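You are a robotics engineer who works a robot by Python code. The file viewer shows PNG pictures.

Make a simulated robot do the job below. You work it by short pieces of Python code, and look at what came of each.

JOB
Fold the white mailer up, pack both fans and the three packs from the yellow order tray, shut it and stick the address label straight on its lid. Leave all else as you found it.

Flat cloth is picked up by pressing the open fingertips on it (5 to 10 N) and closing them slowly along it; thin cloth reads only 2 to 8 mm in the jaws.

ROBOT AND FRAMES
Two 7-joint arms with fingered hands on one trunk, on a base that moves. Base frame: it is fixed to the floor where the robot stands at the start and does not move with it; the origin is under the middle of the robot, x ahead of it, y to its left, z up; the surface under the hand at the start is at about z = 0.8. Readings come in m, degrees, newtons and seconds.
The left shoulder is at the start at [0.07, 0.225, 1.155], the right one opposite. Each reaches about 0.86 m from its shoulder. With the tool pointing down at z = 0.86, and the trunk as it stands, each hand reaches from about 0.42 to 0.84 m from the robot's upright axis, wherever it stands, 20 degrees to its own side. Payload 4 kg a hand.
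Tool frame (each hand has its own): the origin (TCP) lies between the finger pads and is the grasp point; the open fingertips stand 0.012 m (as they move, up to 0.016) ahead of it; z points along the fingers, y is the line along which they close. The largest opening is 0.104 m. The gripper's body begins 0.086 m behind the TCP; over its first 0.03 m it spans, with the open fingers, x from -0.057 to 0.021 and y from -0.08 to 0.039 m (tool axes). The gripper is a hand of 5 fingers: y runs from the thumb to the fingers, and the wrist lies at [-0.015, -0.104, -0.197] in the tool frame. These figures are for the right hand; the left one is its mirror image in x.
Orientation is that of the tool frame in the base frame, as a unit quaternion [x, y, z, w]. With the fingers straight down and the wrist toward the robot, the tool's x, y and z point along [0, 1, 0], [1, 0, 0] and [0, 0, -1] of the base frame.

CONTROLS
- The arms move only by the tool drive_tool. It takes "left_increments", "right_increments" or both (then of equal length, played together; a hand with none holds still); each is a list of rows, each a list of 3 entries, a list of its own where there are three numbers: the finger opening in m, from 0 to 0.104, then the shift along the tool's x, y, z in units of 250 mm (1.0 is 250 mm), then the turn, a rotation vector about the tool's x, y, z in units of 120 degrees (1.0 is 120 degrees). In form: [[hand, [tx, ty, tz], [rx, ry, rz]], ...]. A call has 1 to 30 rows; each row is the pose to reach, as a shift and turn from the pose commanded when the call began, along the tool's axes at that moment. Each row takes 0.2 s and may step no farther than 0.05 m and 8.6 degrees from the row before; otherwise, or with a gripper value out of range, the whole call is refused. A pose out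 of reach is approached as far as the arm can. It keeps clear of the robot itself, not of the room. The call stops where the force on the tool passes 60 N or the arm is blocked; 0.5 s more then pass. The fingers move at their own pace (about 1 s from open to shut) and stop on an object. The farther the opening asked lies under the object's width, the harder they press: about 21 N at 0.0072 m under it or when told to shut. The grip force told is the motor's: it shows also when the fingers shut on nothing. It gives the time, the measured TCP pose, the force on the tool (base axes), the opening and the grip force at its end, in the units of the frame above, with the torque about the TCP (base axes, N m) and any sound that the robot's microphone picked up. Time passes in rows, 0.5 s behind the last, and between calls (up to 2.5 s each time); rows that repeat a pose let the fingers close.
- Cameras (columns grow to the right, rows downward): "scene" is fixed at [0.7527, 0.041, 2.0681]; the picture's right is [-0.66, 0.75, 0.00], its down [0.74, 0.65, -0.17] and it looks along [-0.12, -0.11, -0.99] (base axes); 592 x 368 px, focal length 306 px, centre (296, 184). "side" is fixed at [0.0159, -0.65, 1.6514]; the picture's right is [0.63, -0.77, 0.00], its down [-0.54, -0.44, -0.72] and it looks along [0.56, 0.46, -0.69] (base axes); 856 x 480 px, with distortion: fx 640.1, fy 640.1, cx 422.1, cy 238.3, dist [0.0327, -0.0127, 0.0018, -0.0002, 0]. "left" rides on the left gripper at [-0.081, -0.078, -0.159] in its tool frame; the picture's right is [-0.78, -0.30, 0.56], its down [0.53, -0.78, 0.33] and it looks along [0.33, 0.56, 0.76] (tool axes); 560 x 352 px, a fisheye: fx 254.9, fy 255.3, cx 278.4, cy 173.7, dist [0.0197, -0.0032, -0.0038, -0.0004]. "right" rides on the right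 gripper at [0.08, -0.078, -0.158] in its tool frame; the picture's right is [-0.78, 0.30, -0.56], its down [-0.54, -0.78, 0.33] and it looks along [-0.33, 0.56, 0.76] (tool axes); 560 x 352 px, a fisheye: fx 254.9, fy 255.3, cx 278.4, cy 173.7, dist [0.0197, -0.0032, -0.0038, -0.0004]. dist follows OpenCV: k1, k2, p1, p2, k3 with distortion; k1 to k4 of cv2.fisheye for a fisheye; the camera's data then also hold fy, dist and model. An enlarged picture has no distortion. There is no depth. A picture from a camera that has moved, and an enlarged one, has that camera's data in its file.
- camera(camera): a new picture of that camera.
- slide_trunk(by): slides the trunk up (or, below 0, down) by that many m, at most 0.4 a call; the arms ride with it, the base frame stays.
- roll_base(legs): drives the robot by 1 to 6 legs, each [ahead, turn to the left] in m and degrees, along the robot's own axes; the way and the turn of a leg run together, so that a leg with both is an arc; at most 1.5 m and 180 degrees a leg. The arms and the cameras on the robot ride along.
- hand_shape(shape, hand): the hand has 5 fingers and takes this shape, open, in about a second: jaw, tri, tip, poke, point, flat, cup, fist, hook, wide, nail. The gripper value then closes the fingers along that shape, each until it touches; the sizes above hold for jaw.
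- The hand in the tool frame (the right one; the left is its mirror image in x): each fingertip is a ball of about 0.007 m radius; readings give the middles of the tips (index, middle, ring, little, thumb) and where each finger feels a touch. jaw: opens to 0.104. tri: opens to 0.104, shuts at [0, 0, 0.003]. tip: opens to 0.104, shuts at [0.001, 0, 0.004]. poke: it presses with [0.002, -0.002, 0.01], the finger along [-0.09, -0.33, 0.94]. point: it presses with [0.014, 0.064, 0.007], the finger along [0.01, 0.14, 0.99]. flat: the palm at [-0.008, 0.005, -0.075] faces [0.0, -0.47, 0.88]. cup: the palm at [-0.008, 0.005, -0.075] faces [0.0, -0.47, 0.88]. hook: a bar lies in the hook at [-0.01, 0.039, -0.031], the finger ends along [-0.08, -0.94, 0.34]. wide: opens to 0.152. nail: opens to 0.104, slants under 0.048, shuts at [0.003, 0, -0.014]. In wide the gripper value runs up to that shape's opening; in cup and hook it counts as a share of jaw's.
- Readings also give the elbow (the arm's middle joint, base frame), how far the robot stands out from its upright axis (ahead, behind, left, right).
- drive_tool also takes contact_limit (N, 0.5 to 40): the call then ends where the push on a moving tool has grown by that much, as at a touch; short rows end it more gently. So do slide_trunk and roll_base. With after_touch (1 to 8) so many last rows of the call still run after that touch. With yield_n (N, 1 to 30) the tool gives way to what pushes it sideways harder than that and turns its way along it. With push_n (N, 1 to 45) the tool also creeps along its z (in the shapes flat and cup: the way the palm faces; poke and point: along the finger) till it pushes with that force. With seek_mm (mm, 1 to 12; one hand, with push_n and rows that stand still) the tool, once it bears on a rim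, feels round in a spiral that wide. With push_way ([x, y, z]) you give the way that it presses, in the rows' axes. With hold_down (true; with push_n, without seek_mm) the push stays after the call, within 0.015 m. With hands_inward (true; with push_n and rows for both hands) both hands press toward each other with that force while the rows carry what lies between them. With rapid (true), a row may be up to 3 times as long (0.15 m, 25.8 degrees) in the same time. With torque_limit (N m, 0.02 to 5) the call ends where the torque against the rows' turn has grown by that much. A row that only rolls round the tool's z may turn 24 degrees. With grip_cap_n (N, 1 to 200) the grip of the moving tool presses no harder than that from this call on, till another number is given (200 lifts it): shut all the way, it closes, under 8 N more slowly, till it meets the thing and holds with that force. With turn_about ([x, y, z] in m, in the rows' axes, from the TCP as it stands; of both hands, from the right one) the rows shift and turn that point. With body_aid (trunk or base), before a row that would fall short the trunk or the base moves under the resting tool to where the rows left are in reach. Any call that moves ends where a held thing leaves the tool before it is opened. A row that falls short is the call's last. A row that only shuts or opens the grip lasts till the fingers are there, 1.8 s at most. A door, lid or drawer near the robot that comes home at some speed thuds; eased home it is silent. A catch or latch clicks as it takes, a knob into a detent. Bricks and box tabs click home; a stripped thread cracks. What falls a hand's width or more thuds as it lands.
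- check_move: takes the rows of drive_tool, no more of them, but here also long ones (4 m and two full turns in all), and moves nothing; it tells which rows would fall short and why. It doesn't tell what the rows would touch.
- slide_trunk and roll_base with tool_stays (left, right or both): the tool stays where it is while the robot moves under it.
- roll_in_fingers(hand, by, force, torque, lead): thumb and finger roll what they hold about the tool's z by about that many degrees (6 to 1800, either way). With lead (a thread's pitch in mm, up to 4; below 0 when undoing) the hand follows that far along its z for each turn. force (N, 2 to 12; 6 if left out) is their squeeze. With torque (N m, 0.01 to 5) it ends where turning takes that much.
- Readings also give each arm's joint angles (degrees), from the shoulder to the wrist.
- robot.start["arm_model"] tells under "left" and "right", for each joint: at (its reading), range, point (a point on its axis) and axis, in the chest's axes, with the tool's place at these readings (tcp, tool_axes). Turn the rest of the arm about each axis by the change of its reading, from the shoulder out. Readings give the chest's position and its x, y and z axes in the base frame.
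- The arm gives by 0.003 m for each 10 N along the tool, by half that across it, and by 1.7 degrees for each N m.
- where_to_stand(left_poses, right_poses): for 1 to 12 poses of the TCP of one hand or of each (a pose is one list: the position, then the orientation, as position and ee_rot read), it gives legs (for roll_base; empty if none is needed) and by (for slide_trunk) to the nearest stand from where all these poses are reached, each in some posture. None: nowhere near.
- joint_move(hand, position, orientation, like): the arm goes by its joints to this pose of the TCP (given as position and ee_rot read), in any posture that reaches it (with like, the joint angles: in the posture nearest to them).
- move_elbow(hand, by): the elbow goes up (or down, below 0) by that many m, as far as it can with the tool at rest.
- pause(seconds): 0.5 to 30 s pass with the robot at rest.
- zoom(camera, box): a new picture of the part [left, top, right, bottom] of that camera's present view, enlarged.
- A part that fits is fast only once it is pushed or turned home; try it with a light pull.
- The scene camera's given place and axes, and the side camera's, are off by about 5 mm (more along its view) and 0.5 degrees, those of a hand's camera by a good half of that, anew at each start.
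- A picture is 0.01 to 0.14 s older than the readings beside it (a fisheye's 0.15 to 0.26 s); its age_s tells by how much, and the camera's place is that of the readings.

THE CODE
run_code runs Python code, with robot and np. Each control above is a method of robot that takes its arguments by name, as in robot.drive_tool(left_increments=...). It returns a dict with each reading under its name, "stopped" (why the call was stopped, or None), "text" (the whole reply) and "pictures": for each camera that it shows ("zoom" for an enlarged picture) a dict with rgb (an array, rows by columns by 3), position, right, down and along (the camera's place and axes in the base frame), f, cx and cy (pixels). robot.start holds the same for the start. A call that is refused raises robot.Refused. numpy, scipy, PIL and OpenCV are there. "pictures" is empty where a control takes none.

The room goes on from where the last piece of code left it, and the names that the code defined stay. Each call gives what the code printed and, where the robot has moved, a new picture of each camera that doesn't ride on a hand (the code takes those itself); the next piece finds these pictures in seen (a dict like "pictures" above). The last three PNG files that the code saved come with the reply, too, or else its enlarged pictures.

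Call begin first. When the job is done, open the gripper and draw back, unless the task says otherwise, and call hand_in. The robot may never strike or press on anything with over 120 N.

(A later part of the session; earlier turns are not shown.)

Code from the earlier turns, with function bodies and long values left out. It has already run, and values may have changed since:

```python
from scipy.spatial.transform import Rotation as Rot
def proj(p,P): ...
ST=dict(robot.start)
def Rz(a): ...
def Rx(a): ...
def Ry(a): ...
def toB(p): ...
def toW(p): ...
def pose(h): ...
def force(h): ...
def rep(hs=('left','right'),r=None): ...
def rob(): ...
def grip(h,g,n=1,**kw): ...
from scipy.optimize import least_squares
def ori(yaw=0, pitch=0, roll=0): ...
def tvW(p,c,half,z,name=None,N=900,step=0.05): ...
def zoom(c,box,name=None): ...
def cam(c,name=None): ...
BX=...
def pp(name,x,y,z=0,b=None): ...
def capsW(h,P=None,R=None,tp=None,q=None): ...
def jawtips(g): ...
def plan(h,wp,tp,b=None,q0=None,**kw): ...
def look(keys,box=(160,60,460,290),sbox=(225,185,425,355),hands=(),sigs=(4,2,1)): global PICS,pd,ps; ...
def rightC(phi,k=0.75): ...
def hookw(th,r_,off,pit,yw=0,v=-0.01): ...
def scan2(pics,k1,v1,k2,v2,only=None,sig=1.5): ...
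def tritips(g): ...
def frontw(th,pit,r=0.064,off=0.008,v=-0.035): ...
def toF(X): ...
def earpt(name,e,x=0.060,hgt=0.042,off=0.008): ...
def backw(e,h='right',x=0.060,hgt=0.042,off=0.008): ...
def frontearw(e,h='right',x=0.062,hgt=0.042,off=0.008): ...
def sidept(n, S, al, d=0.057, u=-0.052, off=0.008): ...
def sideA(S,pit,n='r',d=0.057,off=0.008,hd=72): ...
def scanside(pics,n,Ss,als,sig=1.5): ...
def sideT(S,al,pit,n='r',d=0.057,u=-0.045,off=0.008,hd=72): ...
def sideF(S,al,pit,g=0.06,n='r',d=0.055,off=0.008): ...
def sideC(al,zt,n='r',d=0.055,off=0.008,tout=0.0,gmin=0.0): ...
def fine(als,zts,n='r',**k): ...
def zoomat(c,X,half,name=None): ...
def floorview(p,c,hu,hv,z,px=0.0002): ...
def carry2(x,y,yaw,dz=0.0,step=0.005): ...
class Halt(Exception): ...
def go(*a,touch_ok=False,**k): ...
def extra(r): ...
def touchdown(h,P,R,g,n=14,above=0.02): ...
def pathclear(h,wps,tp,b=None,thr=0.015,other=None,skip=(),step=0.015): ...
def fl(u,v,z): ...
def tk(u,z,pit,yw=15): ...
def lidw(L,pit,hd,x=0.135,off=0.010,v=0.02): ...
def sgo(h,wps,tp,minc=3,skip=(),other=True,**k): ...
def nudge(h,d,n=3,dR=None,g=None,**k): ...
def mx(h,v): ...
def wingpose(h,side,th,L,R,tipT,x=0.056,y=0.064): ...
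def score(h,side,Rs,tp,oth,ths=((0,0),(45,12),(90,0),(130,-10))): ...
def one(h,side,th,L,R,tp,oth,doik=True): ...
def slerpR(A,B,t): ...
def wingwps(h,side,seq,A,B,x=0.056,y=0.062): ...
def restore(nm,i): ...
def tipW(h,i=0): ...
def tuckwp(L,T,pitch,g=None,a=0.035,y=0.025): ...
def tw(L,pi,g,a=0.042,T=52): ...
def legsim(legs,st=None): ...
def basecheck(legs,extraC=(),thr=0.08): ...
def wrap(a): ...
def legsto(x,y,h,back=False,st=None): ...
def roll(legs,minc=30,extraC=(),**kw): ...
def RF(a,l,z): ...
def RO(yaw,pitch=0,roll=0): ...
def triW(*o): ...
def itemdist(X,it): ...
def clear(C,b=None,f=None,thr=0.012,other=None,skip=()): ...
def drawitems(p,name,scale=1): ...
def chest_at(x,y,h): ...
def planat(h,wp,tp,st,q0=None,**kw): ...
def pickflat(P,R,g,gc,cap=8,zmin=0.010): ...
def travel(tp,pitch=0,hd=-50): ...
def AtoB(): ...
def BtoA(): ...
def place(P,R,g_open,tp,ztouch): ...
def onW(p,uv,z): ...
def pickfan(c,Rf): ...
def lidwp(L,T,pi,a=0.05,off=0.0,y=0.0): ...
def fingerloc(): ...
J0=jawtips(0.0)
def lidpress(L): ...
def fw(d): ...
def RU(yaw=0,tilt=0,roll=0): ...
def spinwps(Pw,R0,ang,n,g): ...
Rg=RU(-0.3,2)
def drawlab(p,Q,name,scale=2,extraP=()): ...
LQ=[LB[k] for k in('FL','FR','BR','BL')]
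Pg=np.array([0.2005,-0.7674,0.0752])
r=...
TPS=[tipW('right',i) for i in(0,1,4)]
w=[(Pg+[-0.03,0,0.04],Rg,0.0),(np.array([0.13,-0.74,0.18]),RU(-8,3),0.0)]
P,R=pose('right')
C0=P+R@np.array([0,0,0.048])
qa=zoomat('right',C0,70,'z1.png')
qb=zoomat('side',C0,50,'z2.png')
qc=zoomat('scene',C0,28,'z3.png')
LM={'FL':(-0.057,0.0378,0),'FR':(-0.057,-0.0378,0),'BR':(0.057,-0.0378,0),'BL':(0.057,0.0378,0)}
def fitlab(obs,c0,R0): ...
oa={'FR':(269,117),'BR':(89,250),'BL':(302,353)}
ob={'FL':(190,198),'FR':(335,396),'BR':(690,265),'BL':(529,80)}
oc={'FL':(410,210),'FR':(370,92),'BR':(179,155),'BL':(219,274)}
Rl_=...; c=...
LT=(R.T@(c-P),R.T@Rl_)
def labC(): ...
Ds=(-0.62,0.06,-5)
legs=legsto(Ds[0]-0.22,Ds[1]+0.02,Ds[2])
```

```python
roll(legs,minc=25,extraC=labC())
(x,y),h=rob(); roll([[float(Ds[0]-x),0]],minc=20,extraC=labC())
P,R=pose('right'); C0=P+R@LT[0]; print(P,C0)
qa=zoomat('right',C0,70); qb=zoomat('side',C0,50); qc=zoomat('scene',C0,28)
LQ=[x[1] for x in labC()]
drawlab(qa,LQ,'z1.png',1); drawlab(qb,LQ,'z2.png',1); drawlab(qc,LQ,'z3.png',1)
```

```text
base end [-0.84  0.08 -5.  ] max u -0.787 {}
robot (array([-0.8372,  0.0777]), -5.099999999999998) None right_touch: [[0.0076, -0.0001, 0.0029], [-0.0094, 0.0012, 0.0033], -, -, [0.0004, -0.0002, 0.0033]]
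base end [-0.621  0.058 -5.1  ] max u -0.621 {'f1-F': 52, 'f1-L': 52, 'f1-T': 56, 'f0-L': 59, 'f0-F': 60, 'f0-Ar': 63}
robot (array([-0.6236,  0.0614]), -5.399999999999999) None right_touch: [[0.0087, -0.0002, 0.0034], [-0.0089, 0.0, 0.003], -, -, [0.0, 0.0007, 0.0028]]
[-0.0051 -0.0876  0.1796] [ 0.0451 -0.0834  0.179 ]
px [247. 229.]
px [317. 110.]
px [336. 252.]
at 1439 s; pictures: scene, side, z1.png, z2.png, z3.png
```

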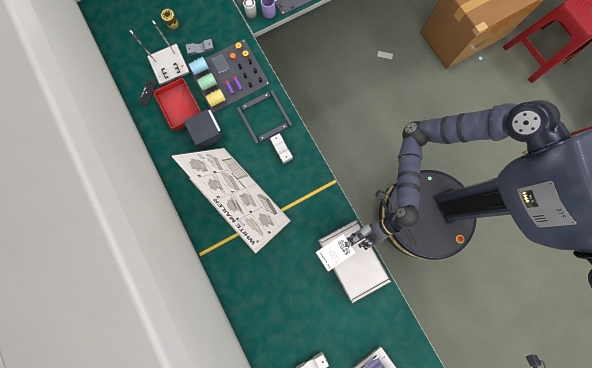

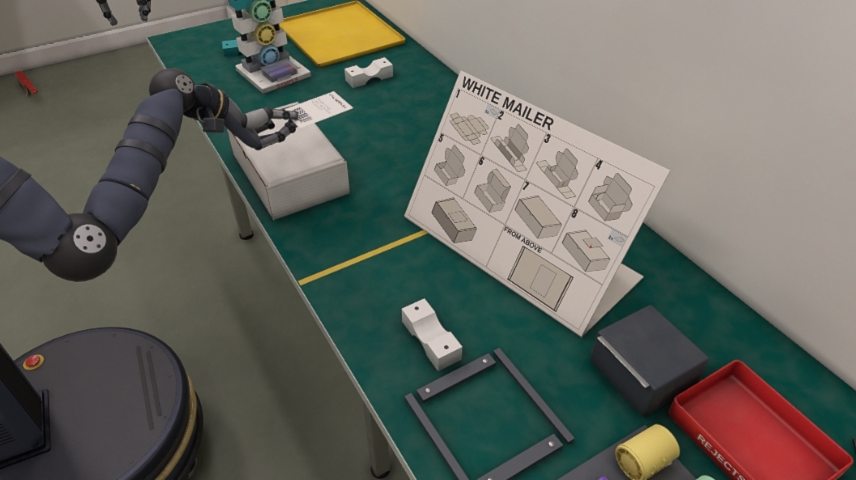

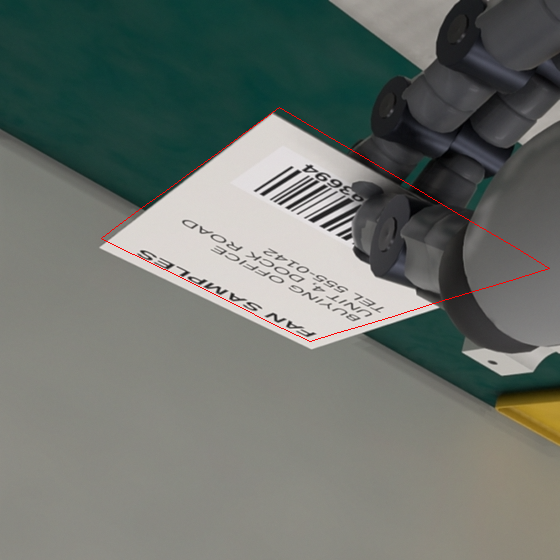

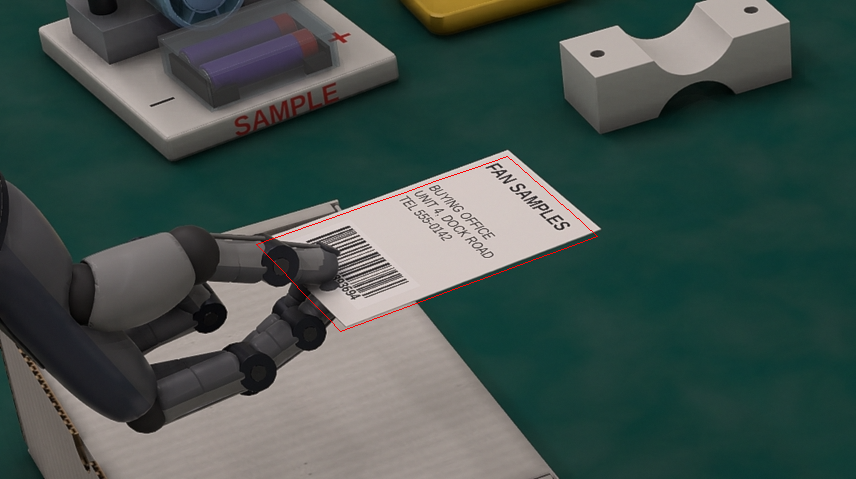

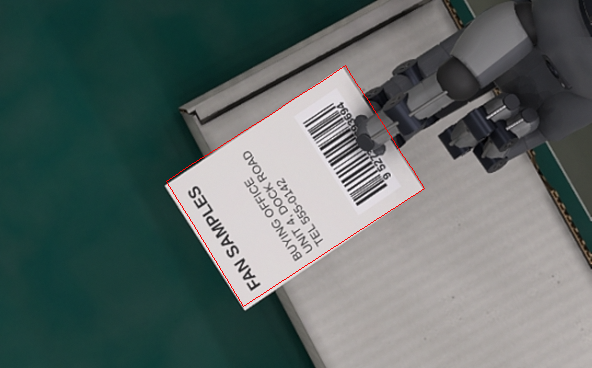

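```python
print(BX); print(LT); print(LM)
rep('right'); rep('left')
```

```text
{'x': -0.0115, 'y': -0.012799999999999999, 'yaw': 0.05999999999999994, 'z': 0.003, 'F': 90, 'B': 90, 'L': 91.725, 'T': 90, 'eFl': 90.85000000000001, 'eFr': 90, 'eBl': 92.72500000000001, 'eBr': 90, 'wl': 91, 'wr': 91, 'Sl': 90, 'Sr': 90, 'Al': 90, 'Ar': 90, 'Il': 90, 'Ir': 90}
(array([-0.0005, -0.0021,  0.0504]), array([[-0.0003, -0.9998, -0.0195],
       [-0.0686,  0.0195, -0.9975],
       [ 0.9976,  0.0011, -0.0686]]))
{'FL': (-0.057, 0.0378, 0), 'FR': (-0.057, -0.0378, 0), 'BR': (0.057, -0.0378, 0), 'BL': (0.057, 0.0378, 0)}
right p [-0.0051 -0.0876  0.1796] z [ 1.    0.07 -0.05] y [-0.05  0.   -1.  ] F [-0.1  0.1  0. ] w 0.0 gf 7.1 q [35.0, 25.1, -51.5, 104.7, 7.9, -70.0, -132.2]
left p [-0.1834  0.4812  0.1887] z [ 0.  0. -1.] y [ 1.   -0.09  0.  ] F [ 0.4 -0.2  0.6] w 0.0484 gf 0.1 q [24.0, 108.6, -53.9, 122.2, 59.9, -24.5, 44.2]
at 1439 s; pictures: none, as the robot has not moved
```

```python
Q=[x[1] for x in labC()]
print(np.round(Q,4))
C=np.mean(Q,0)
p1=zoomat('side',C,70); p2=zoomat('scene',C,40); p3=cam('right')
drawlab(p1,Q,'a1.png',1); drawlab(p2,Q,'a2.png',1); drawlab(p3,Q,'a3.png',2)
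print(p1['rgb'].shape,p2['rgb'].shape)
```

```text
[[-0.0144 -0.0498  0.1777]
 [-0.009  -0.1252  0.1786]
 [ 0.1047 -0.1171  0.1803]
 [ 0.0993 -0.0417  0.1794]]
px [317. 110.]
px [336. 252.]
(479, 856, 3) (368, 592, 3)
at 1439 s; pictures: a1.png, a2.png, a3.png
```

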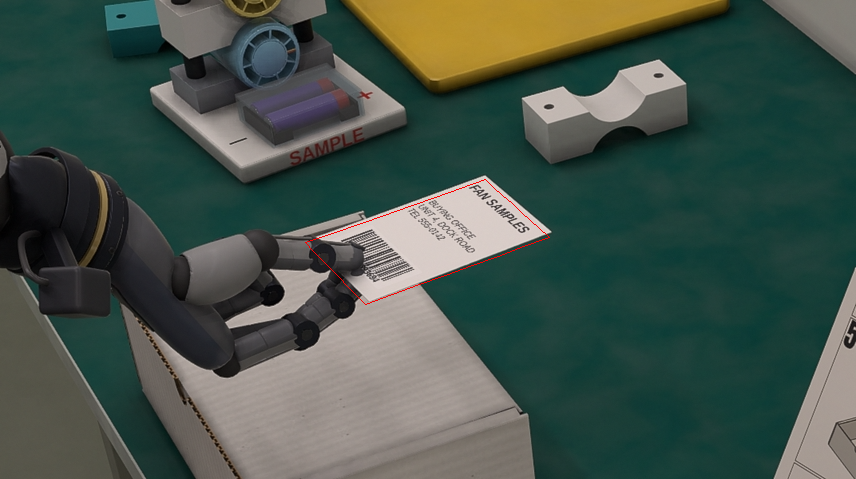

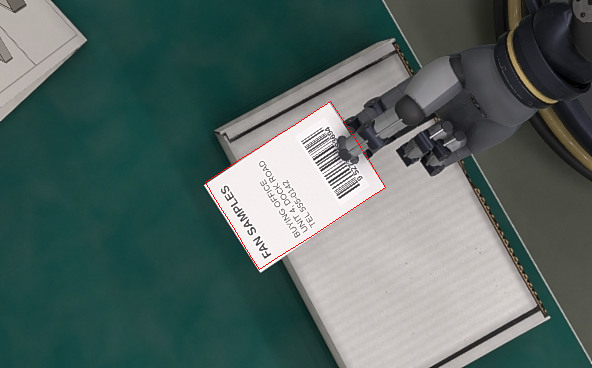

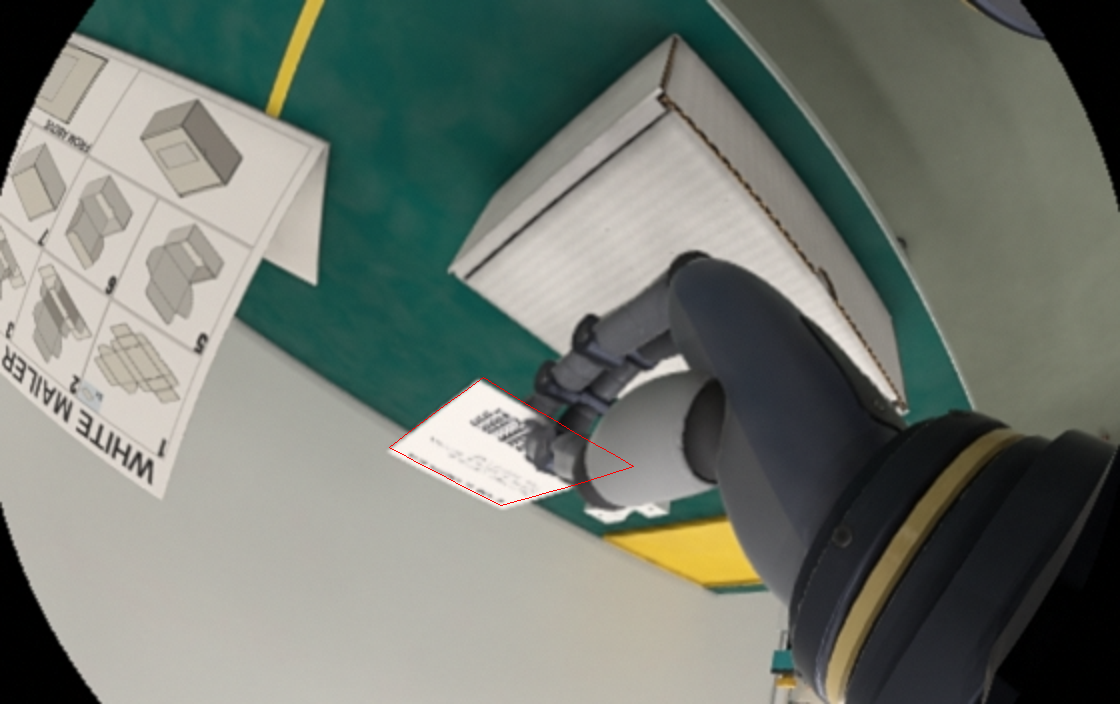

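```python
P,R=pose('right')
c0=P+R@LT[0]; R0=R@LT[1]
c,Rr=fitlab([(p1,{'BL':(485,176),'BR':(551.5,233),'FR':(366,303)}),(p2,{'FR':(332,101),'FL':(386,187),'BL':(259,272),'BR':(204,184)}),(p3,{'BR':(194,224),'BL':(251,254.5),'FR':(241,189)})],c0,R0)
print('in tool',(R.T@(c-P)).round(4)); print((R.T@Rr).round(4))
print(Rot.from_matrix(R@np.linalg.inv(RU())).as_euler('ZYX',degrees=True))
print(ST.keys())
```

```text
label c [ 0.0458 -0.0831  0.1804] yaw,pitch,roll [ 4.3 -1.4 -0.3] rms 0.8
in tool [-0.0008 -0.0035  0.051 ]
[[-0.0035 -0.9999 -0.0136]
 [-0.0778  0.0139 -0.9969]
 [ 0.997  -0.0025 -0.0778]]
[4.1311 3.0814 0.4754]
dict_keys(['stopped', 'text', 'time_s', 'left_position', 'left_ee_rot', 'left_force', 'left_moment', 'left_width', 'left_finger_force', 'left_shape', 'left_fingertips', 'left_joint angles', 'left_elbow', 'right_position', 'right_ee_rot', 'right_force', 'right_moment', 'right_width', 'right_finger_force', 'right_shape', 'right_fingertips', 'right_joint angles', 'right_elbow', 'trunk travel left (down, up)', 'robot x, y, heading', 'stands out', 'chest position', 'chest axes', 'pictures', 'arm_model', 'left_mean force', 'right_mean force', "right joints allow a turn about the tool's z of", "left joints allow a turn about the tool's z of", 'right hand out of reach, approached as far as the arm can', 'left_touch', 'stopped in row 15 (left hand)', 'left_still pressing with', 'right_touch', 'stopped in row 10 (right hand)', 'right_still pressing with', 'heard', 'stops so far', 'stopped in row 2 (right hand)', 'stopped in row 5 (right hand)', 'stopped in row 6 (right hand)', 'stopped in row 7 (left hand)', 'stopped in row 3 (left hand)', 'stopped in row 4 (left hand)', 'stopped in row 8 (left hand)', 'stopped in row 5 (left hand)', 'stopped in row 11 (left hand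)', 'stopped in row 1 (right hand)'])
at 1439 s; pictures: none, as the robot has not moved
```

```python
LT=(R.T@(c-P),R.T@Rr)
look(['x','y','yaw','L'])
print(BX)
print(np.round([pp('L',x,0,-0.003) for x in (0,0.025,0.08,0.14,0.159)],4))
def labpose(far,tilt,yaw=0.0,roll=0.0):
    Rl=Rz(yaw)@Ry(tilt)@Rx(roll); cl=np.array(far)-Rl@np.array([0.057,0,0])
    Rt=Rl@LT[1].T; return (cl-Rt@LT[0],Rt)
print(np.round(ST['right_fingertips'],4))
for t in (10,14,17,20,24):
    w=labpose([0.0455,-0.033,0.0865],t)
    print(t); plan('right',w,tritips(0),thr=0.02)
```

```text
{'x': -0.0114, 'y': -0.0135, 'yaw': 0.2, 'L': 92.2} 678
{'x': -0.011399999999999999, 'y': -0.013499999999999998, 'yaw': 0.20999999999999983, 'z': 0.003, 'F': 90, 'B': 90, 'L': 92.17499999999998, 'T': 90, 'eFl': 90.85000000000001, 'eFr': 90, 'eBl': 92.72500000000001, 'eBr': 90, 'wl': 91, 'wr': 91, 'Sl': 90, 'Sr': 90, 'Al': 90, 'Ar': 90, 'Il': 90, 'Ir': 90}
[[ 0.07   -0.0132  0.0875]
 [ 0.045  -0.0133  0.0865]
 [-0.01   -0.0135  0.0845]
 [-0.0699 -0.0137  0.0822]
 [-0.0889 -0.0138  0.0815]]
[[ 0.0083  0.0057  0.0038]
 [-0.0089  0.0067  0.0024]
 [-0.0247 -0.0036 -0.0662]
 [-0.0371 -0.0059 -0.0707]
 [ 0.0003 -0.0057  0.0033]]
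10
right [-0.061 -0.034  0.106] q [  30.   16.  -56.  102.    4.  -81. -126.]  {'f1-L': -8, 'f1-T': -8, 'f0-F': -7, 'f1-F': -5, 'f0-L': -3, 'f0-T': -1, 'f2-F': 0, 'f2-L': 6, 'f2-T': 7, 'f3-F': 13, 'f3-T': 19, 'f3-L': 20}
14
right [-0.059 -0.034  0.113] q [  33.   16.  -55.  102.    9.  -85. -128.]  {'f1-F': -4, 'f1-L': -1, 'f0-F': 2, 'f1-T': 2, 'f0-L': 6, 'f2-F': 9, 'f0-T': 9, 'f2-L': 14, 'f2-T': 16}
17
right [-0.058 -0.034  0.119] q [  35.   15.  -54.  101.   13.  -88. -129.]  {'f1-F': 2, 'f1-L': 6, 'f1-T': 8, 'f0-F': 9, 'f0-L': 13, 'f0-T': 16, 'f2-F': 17}
20
right [-0.056 -0.034  0.124] q [  36.   14.  -53.  100.   16.  -91. -130.]  {'f1-F': 9, 'f1-L': 13, 'f1-T': 15, 'f0-F': 17, 'f0-L': 19}
24
right [-0.053 -0.034  0.131] q [  39.   13.  -52.   98.   21.  -95. -131.]  {'f1-F': 19}
at 1439 s; pictures: z1.png
```

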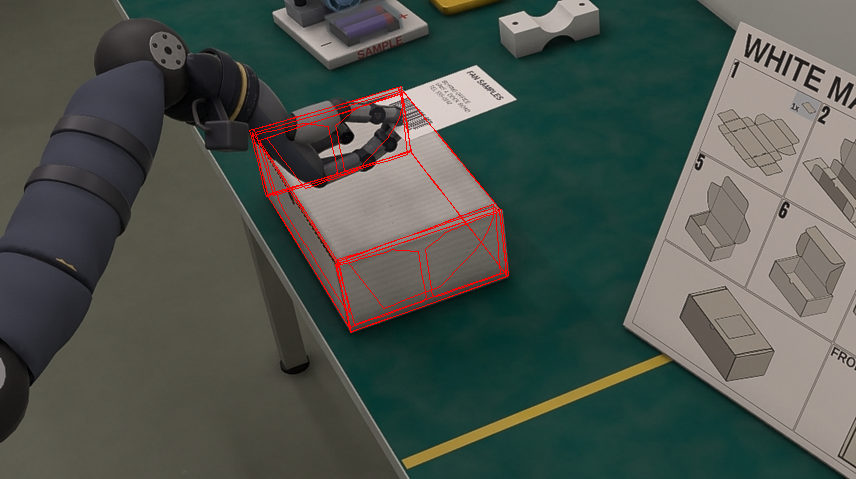

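```python
p=zoom('side',[430,150,640,330],'b1.png')
```

```text
at 1439 s; pictures: b1.png
```

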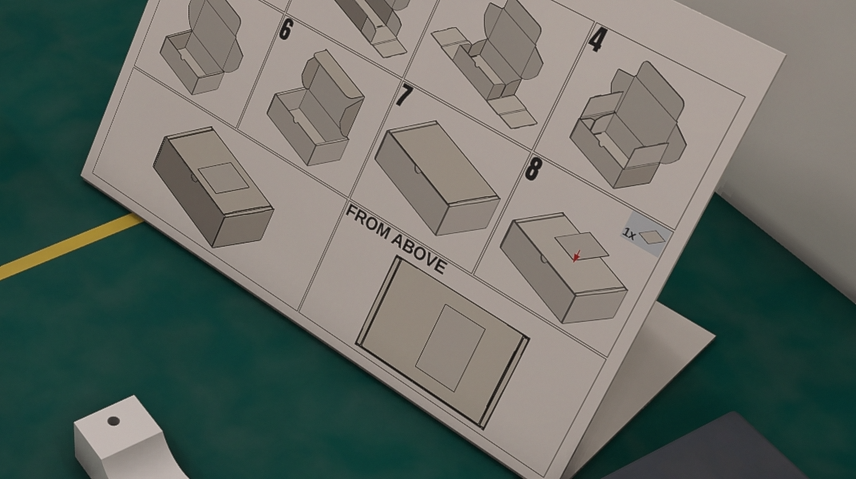

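```python
FAR=np.array([0.0455,-0.0335,0.0865])
w1=labpose(FAR+[0,0,0.05],12,0.2); w2=labpose(FAR+[0,0,0.012],19,0.2)
sgo('right',[w1+(0.0,),w2+(0.0,)],tritips(0),step=0.015,astep=4)
Q=[x[1] for x in labC()]; print(np.round(Q,4)); C=np.mean(Q,0)
p1=zoomat('side',C,45); p2=zoomat('scene',C,30); p3=cam('right')
drawlab(p1,Q,'a1.png',1); drawlab(p2,Q,'a2.png',2); drawlab(p3,Q,'a3.png',2)
```

```text
right path 8 {}
  > right_touch: [[0.0079, -0.0008, 0.0031], [-0.0085, -0.0007, 0.0033], -, -, [0.0, 0.0003, 0.0036]]
right p [-0.0577 -0.0341  0.1337] z [ 0.92  0.   -0.39] y [-0.39  0.01 -0.92] F [ 0.6  0.3 -0.7] w 0.0 gf 7.4 q [36.7, 14.6, -53.5, 101.6, 16.1, -91.2, -129.5]
[[-0.0636  0.0043  0.1351]
 [-0.0632 -0.0713  0.1352]
 [ 0.0448 -0.0708  0.0989]
 [ 0.0445  0.0048  0.0988]]
px [285. 132.]
px [354. 257.]
at 1441 s; pictures: scene, side, a1.png, a2.png, a3.png
```

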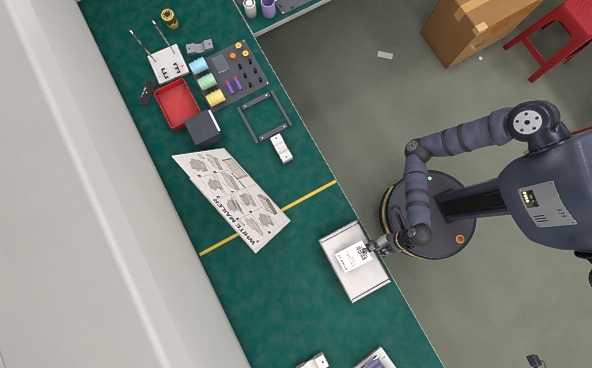

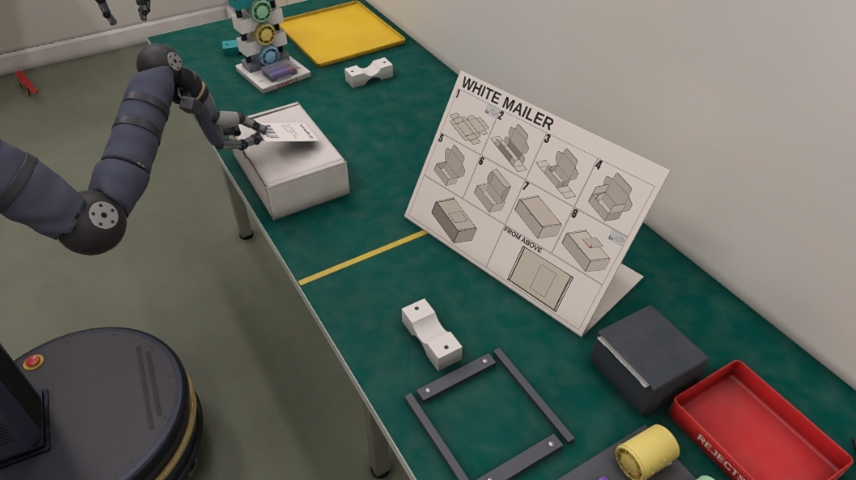

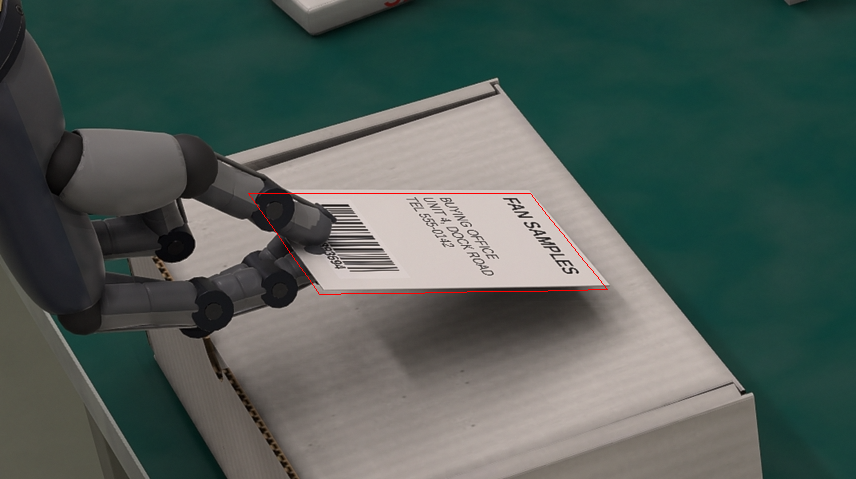

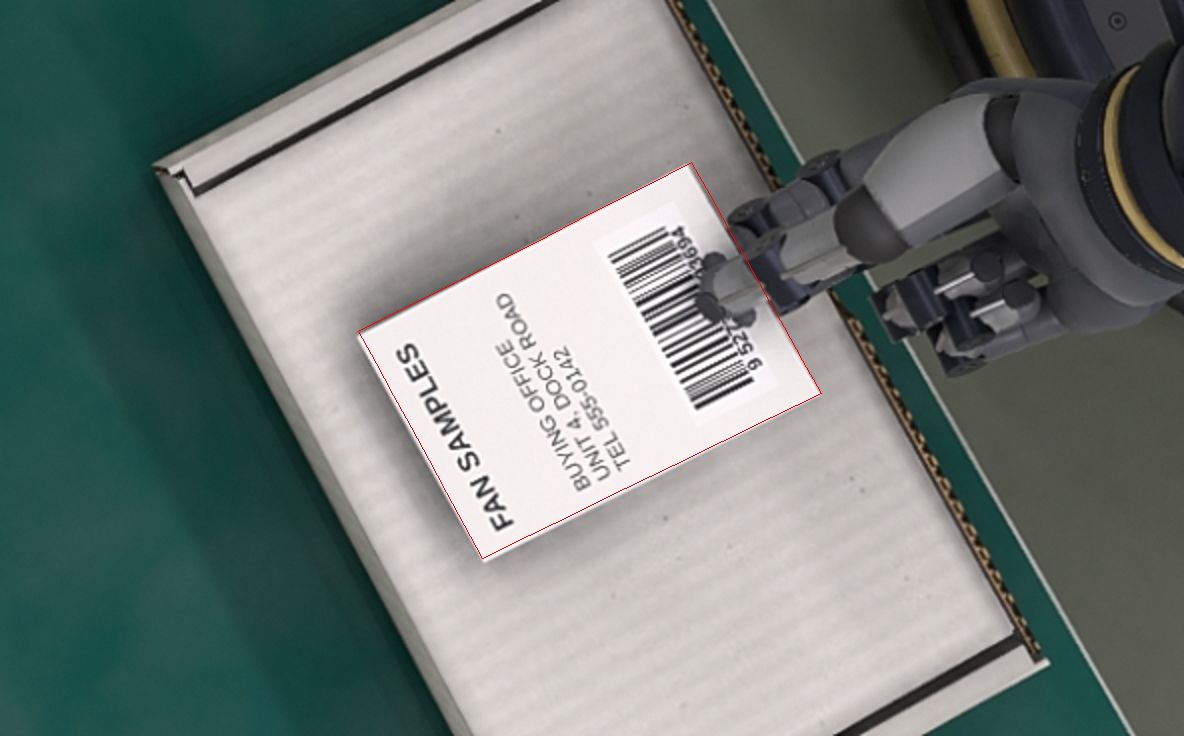

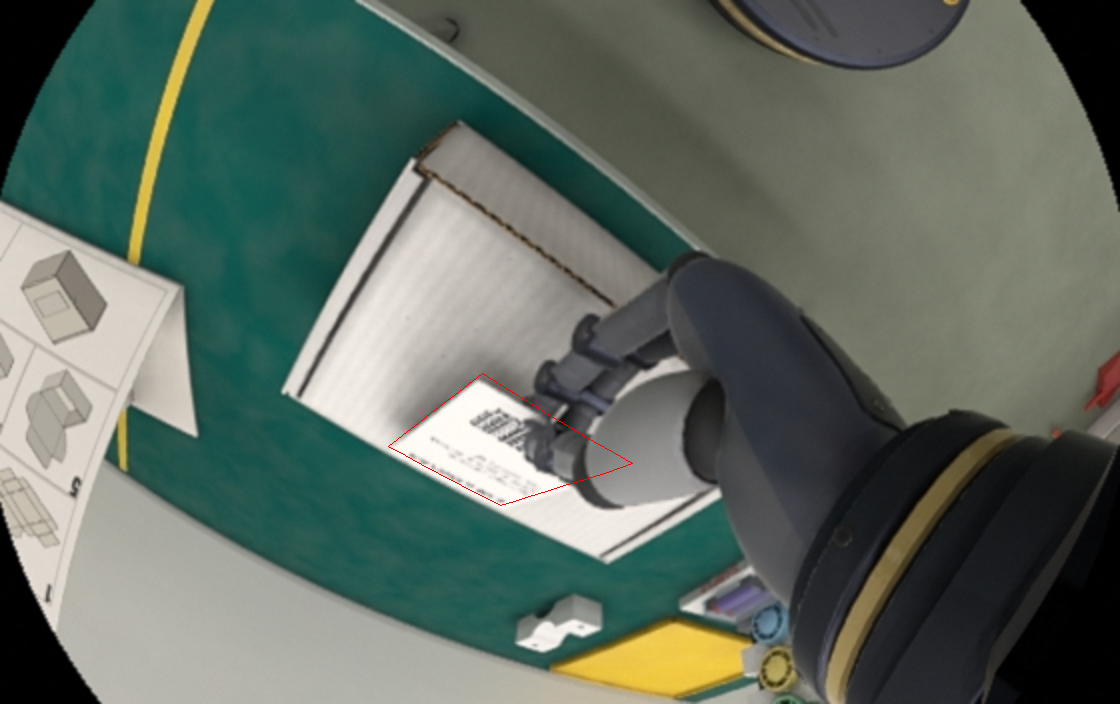

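```python
def ang2(p,a,b,za,zb=None):
    A=onW(p,a,za); B=onW(p,b,za if zb is None else zb); d=B-A
    return A.round(4),B.round(4),round(float(np.degrees(np.arctan2(d[1],d[0]))),2)
s=lambda x,y:(x/2,y/2)
print('far',ang2(p2,s(358,333),s(484,561),0.099))
print('near',ang2(p2,s(692,163),s(821,393),0.135))
print('right',ang2(p2,s(692,163),s(358,333),0.135,0.099))
print('left',ang2(p2,s(821,393),s(484,561),0.135,0.099))
print('lid back',ang2(p2,s(175,182),s(468,736),0.087))
print('lid front',ang2(p2,s(668,0),s(1030,650),0.082))
print('lid right',ang2(p2,s(560,0),s(197,197),0.082,0.087))
print('lid left',ang2(p2,s(1015,631),s(833,736),0.082,0.085))
print({k:v for k,v in zip(range(7),[j['range'] for j in robot.start['arm_model']['right']['joints']])} if 'joints' in robot.start['arm_model']['right'] else robot.start['arm_model']['right'].keys())
tvW(p2,(-0.01,-0.015),0.13,0.09,'t1.png',step=0.02)
```

```text
far (array([ 0.0453, -0.0705]), array([0.0444, 0.0057]), 90.69)
near (array([-0.0633, -0.0711]), array([-0.0636,  0.0041]), 90.21)
right (array([-0.0633, -0.0711]), array([ 0.0453, -0.0705]), 0.34)
left (array([-0.0636,  0.0041]), array([0.0444, 0.0057]), 0.86)
lid back (array([ 0.0722, -0.1355]), array([0.0728, 0.05  ]), 89.82)
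lid front (array([-0.091 , -0.1123]), array([-0.0906,  0.1088]), 89.9)
lid right (array([-0.0612, -0.128 ]), array([ 0.0684, -0.1283]), -0.11)
lid left (array([-0.0894,  0.1019]), array([-0.0247,  0.1019]), -0.06)
dict_keys(['at', 'range', 'point', 'axis', 'slides', 'tcp', 'tool_axes'])
at 1441 s; pictures: t1.png
```

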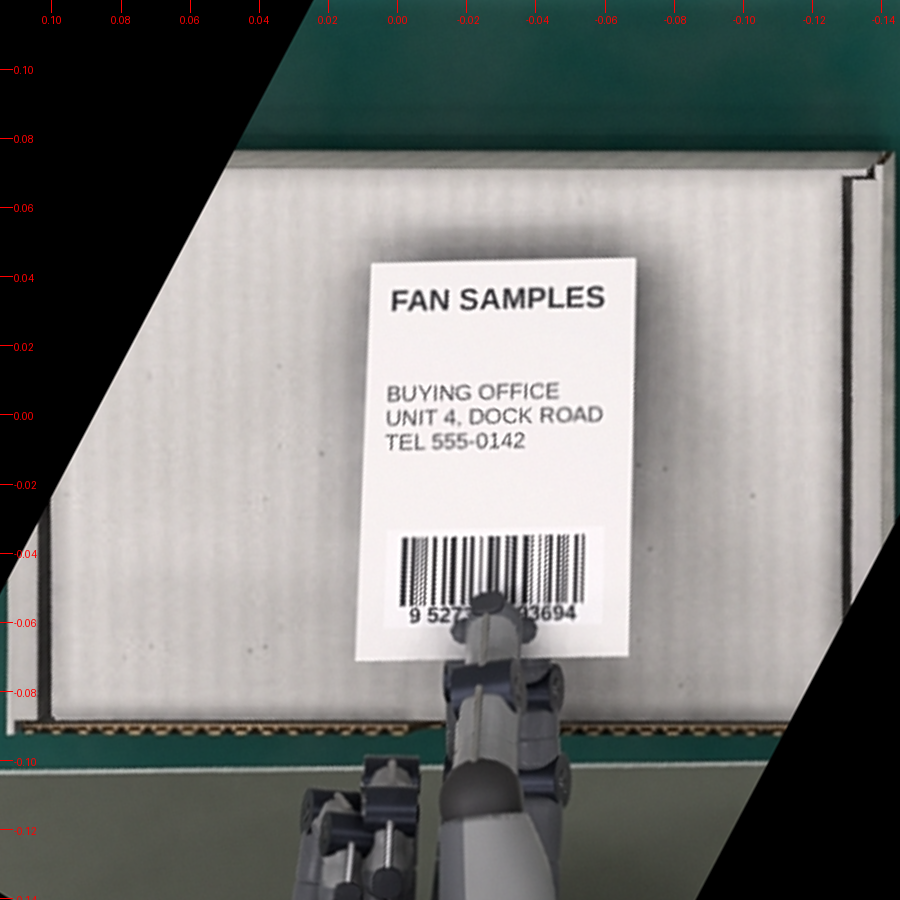

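```python
print(robot.start['arm_model']['right']['range'])
oth=capsW('right')
for yaw in (-50,-70,-90):
  for pit in (0,15):
    Rl=ori(yaw,pit,0)
    print(yaw,pit); plan('left',(np.array([0.03,-0.03,0.105]),Rl),jawtips(0),thr=0.04,other=oth,skip=())
print(J0)
```

```text
[[-66.0, 170.0], [-23.0, 147.0], [-147.0, 147.0], [2.0, 144.0], [-164.0, 164.0], [-115.0, 115.0], [-172.0, 172.0]]
-50 0
left [ 0.03  -0.03   0.105] q [ 64.  10. -73.  59.  61. -49.   1.]  {'f0-L': 8, 'f1-L': 8, 'th-L': 9, 'f2-L': 11, 'f2-B': 18, 'cam-other': 20, 'f1-B': 23, 'f3-L': 26, 'f3-B': 29, 'f0-B': 36}
-50 15
left [ 0.03  -0.03   0.105] q [ 59.  18. -75.  69.  55. -32.   8.]  {'cam-other': 4, 'th-L': 7, 'f1-L': 9, 'f0-L': 10, 'f2-L': 13, 'f2-B': 20, 'f1-B': 25, 'f3-L': 27, 'f3-B': 30, 'f0-B': 37, 'th-B': 39}
-70 0
left [ 0.03  -0.03   0.105] q [ 64.   6. -65.  47.  76. -55. -36.]  {'f0-L': 8, 'f1-L': 8, 'th-L': 9, 'f2-L': 11, 'f2-B': 16, 'f1-B': 25, 'f3-L': 26, 'f3-B': 28, 'th-B': 38, 'f0-B': 39, 'cam-other': 39}
-70 15
left [ 0.03  -0.03   0.105] q [ 56.  12. -59.  55.  84. -45. -45.]  {'th-L': 7, 'f1-L': 9, 'f0-L': 10, 'f2-L': 13, 'f2-B': 18, 'f1-B': 26, 'f3-L': 27, 'f3-B': 30, 'th-B': 37, 'f0-B': 40}
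-90 0
left [ 0.03  -0.03   0.105] q [ 68.  -5. -52.  22.  81. -68. -72.]  {'f0-L': 8, 'f1-L': 8, 'th-L': 9, 'f2-L': 11, 'f2-B': 17, 'f3-L': 26, 'f1-B': 27, 'f3-B': 28, 'th-B': 36}
-90 15
left [ 0.03  -0.03   0.105] q [ 62.  -0. -45.  26.  90. -66. -81.]  {'th-L': 7, 'f0-L': 10, 'f1-L': 10, 'f2-L': 13, 'f2-B': 18, 'f3-L': 27, 'f1-B': 28, 'f3-B': 30, 'th-B': 35}
[[ 0.006  0.007  0.004]
 [-0.011  0.007  0.004]
 [-0.028  0.007  0.   ]
 [-0.043  0.007 -0.015]
 [ 0.    -0.007  0.002]]
at 1441 s; pictures: none, as the robot has not moved
```

```python
RL=ori(-70,3,0)
sgo('left',[(np.array([-0.13,0.27,0.21]),ori(-35,0,0),0.0),(np.array([0.03,0.03,0.15]),RL,0.0)],jawtips(0.03),minc=8)
FAR=np.array([0.048,-0.034,0.0865]); YAWL=-0.4
w2=labpose(FAR+[0,0,0.005],19,YAWL)
sgo('right',[w2+(0.0,)],tritips(0),step=0.004,astep=2)
Q=[x[1] for x in labC()]; print(np.round(Q,4)); C=np.mean(Q,0)
p1=zoomat('side',C,45); p2=zoomat('scene',C,30); p3=cam('left')
drawlab(p1,Q,'a1.png',1); tvW(p2,(-0.01,-0.015),0.13,0.09,'t1.png',step=0.02); drawlab(p3,Q,'a3.png',2)
```

```text
left path 35 {}
  > right_touch: [[0.0077, 0.0001, 0.0036], [-0.0084, -0.0009, 0.003], -, -, [0.0005, -0.0001, 0.0028]]
left p [0.0291 0.029  0.1516] z [ 0.02 -0.05 -1.  ] y [ 0.34 -0.94  0.05] F [-0.2 -0.4 -0.3] w 0.0001 gf 12.1 q [59.1, 15.0, -52.1, 61.4, 72.1, -63.8, -35.3]
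right path 1 {'f1-F': (11, 0)}
  > right_touch: [[0.0078, -0.001, 0.0032], [-0.0091, 0.0005, 0.0033], -, -, [0.0016, -0.0004, 0.0032]]
right p [-0.0546 -0.0342  0.1282] z [ 0.92 -0.01 -0.4 ] y [-0.4   0.02 -0.92] F [ 0.3  0.1 -0.1] w 0.0 gf 7.3 q [36.7, 14.2, -53.5, 99.8, 16.1, -90.3, -129.4]
[[-0.0601  0.0043  0.1298]
 [-0.0606 -0.0713  0.1296]
 [ 0.0472 -0.0719  0.0924]
 [ 0.0476  0.0037  0.0926]]
px [287. 135.]
px [352. 257.]
at 1446 s; pictures: scene, side, a1.png, t1.png, a3.png
```

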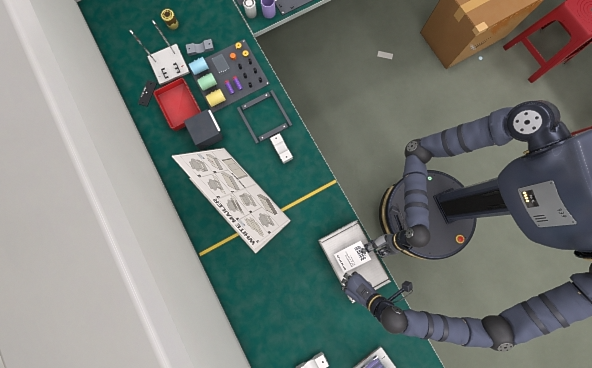

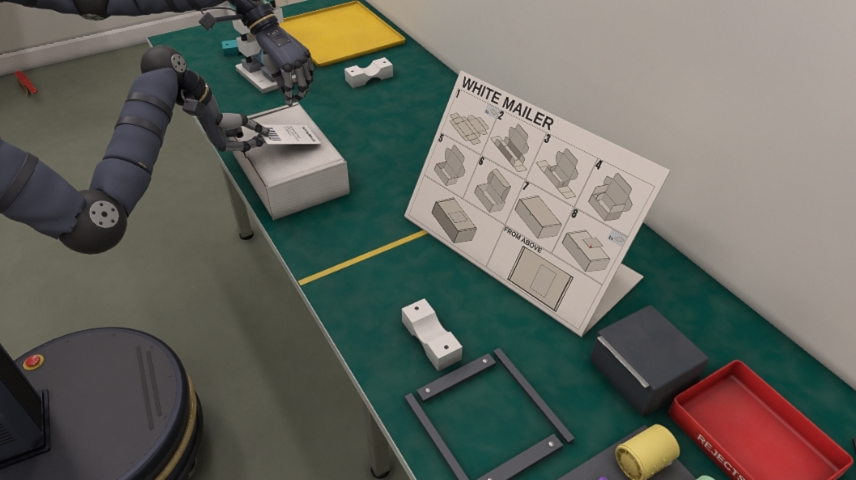

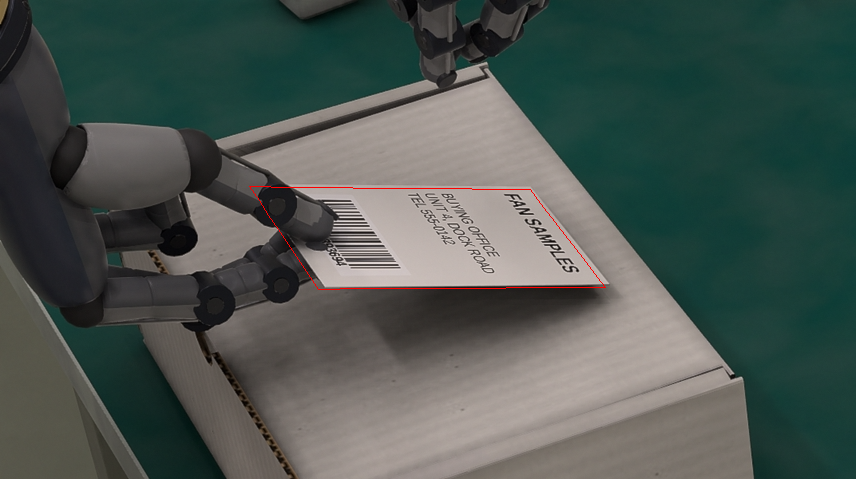

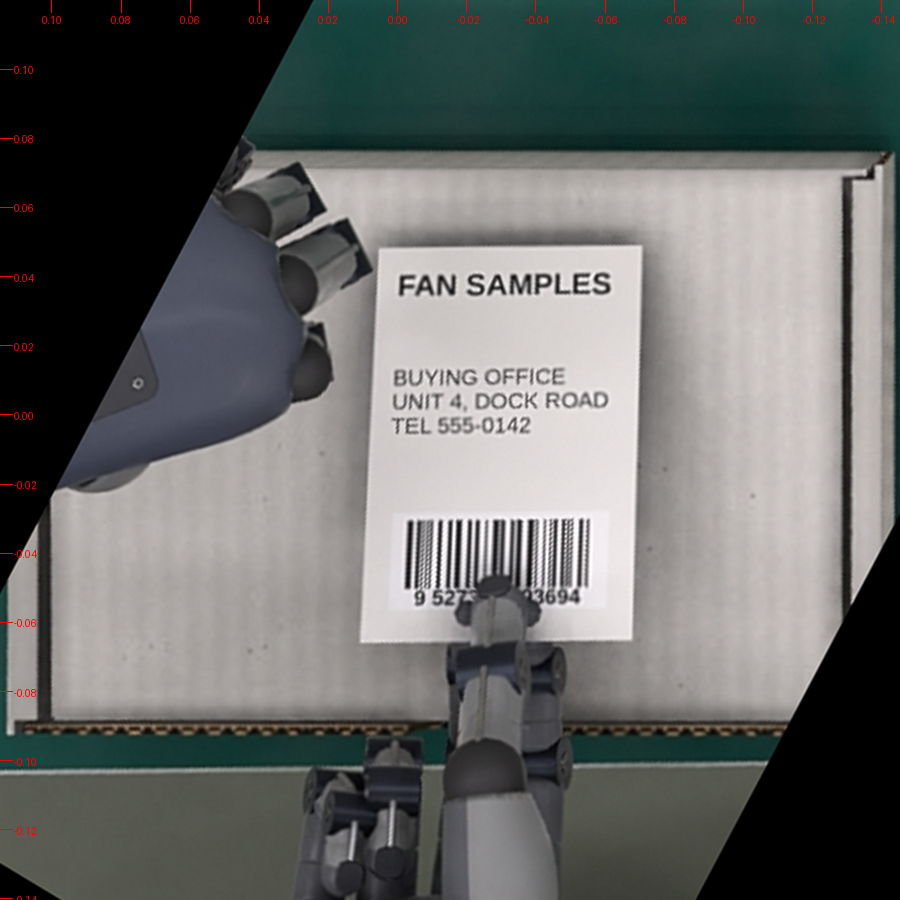

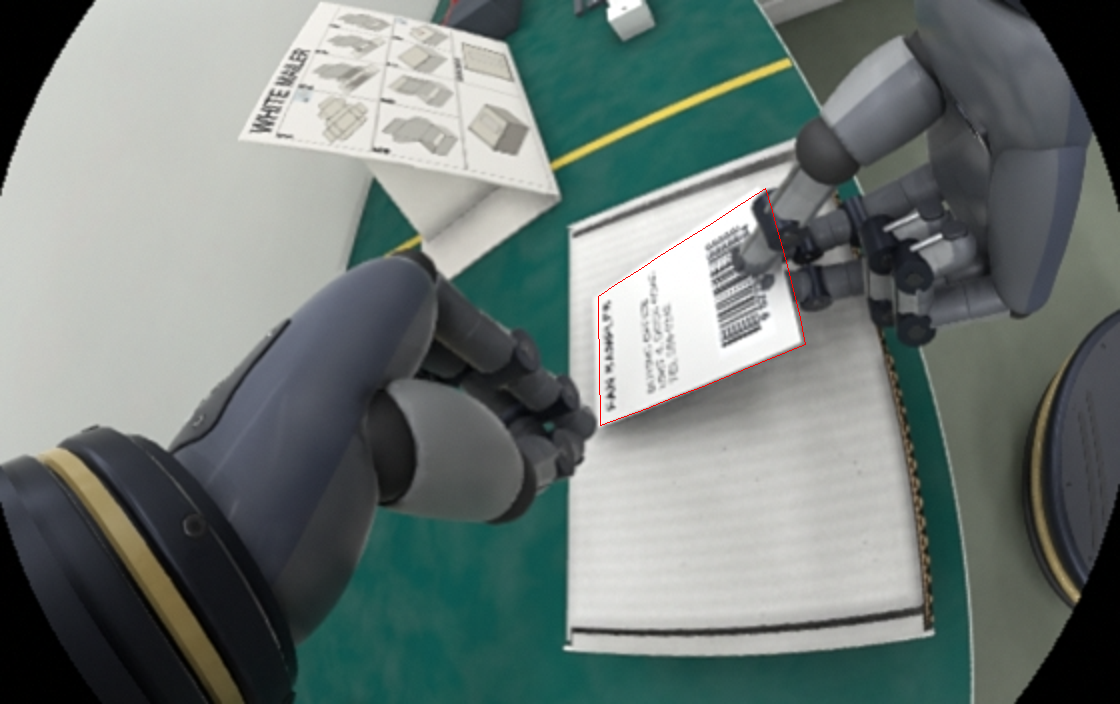

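```python
YAWL=-0.8; FAR=np.array([0.0465,-0.0345,0.0865])
w2=labpose(FAR+[0,0,0.004],19.5,YAWL)
go(right=[w2+(0.0,)],step=0.002,astep=1)
w3=labpose(FAR+[0,0,-0.003],19.5,YAWL)
plan('right',w3,tritips(0),thr=0.02)
r=go(right=[w3+(0.0,)],step=0.001,astep=1,contact_limit=2,touch_ok=True)
Q=[x[1] for x in labC()]; print(np.round(Q,4)); C=np.mean(Q,0)
p1=zoomat('side',C,45); p2=zoomat('scene',C,30); p3=cam('left')
drawlab(p1,Q,'a1.png',1); tvW(p2,(-0.01,-0.015),0.13,0.087,'t1.png',step=0.02); drawlab(p3,Q,'a3.png',2)
```

```text
> right_touch: [[0.0083, -0.0002, 0.003], [-0.0094, 0.0005, 0.002], -, -, [0.0002, 0.0002, 0.0023]]
right p [-0.0547 -0.0341  0.1264] z [ 0.91 -0.01 -0.41] y [-0.41  0.02 -0.91] F [-0.9 -0.9 -0.3] w 0.0 gf 7.2 q [36.9, 13.7, -53.5, 99.4, 16.3, -91.1, -129.1]
right [-0.055 -0.034  0.12 ] q [  36.   14.  -54.   99.   15.  -90. -129.]  {'f1-F': 5, 'f1-L': 9, 'f1-T': 11, 'f0-F': 12, 'f0-L': 15, 'f0-T': 18, 'f2-F': 20}
  > right_touch: [[0.0076, 0.0001, 0.0036], [-0.0095, 0.0002, 0.003], -, -, [0.0001, -0.0001, 0.0025]]
right p [-0.055  -0.0326  0.1199] z [ 0.91 -0.02 -0.41] y [-0.41  0.02 -0.91] F [ 0.2  0.3 -0.4] w 0.0 gf 6.9 q [35.9, 13.2, -53.2, 98.7, 15.1, -90.5, -129.1]
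[[-0.0599  0.0059  0.1216]
 [-0.0615 -0.0697  0.1215]
 [ 0.0458 -0.0719  0.0828]
 [ 0.0473  0.0037  0.0829]]
px [287. 138.]
px [352. 257.]
at 1449 s; pictures: scene, side, a1.png, t1.png, a3.png
```

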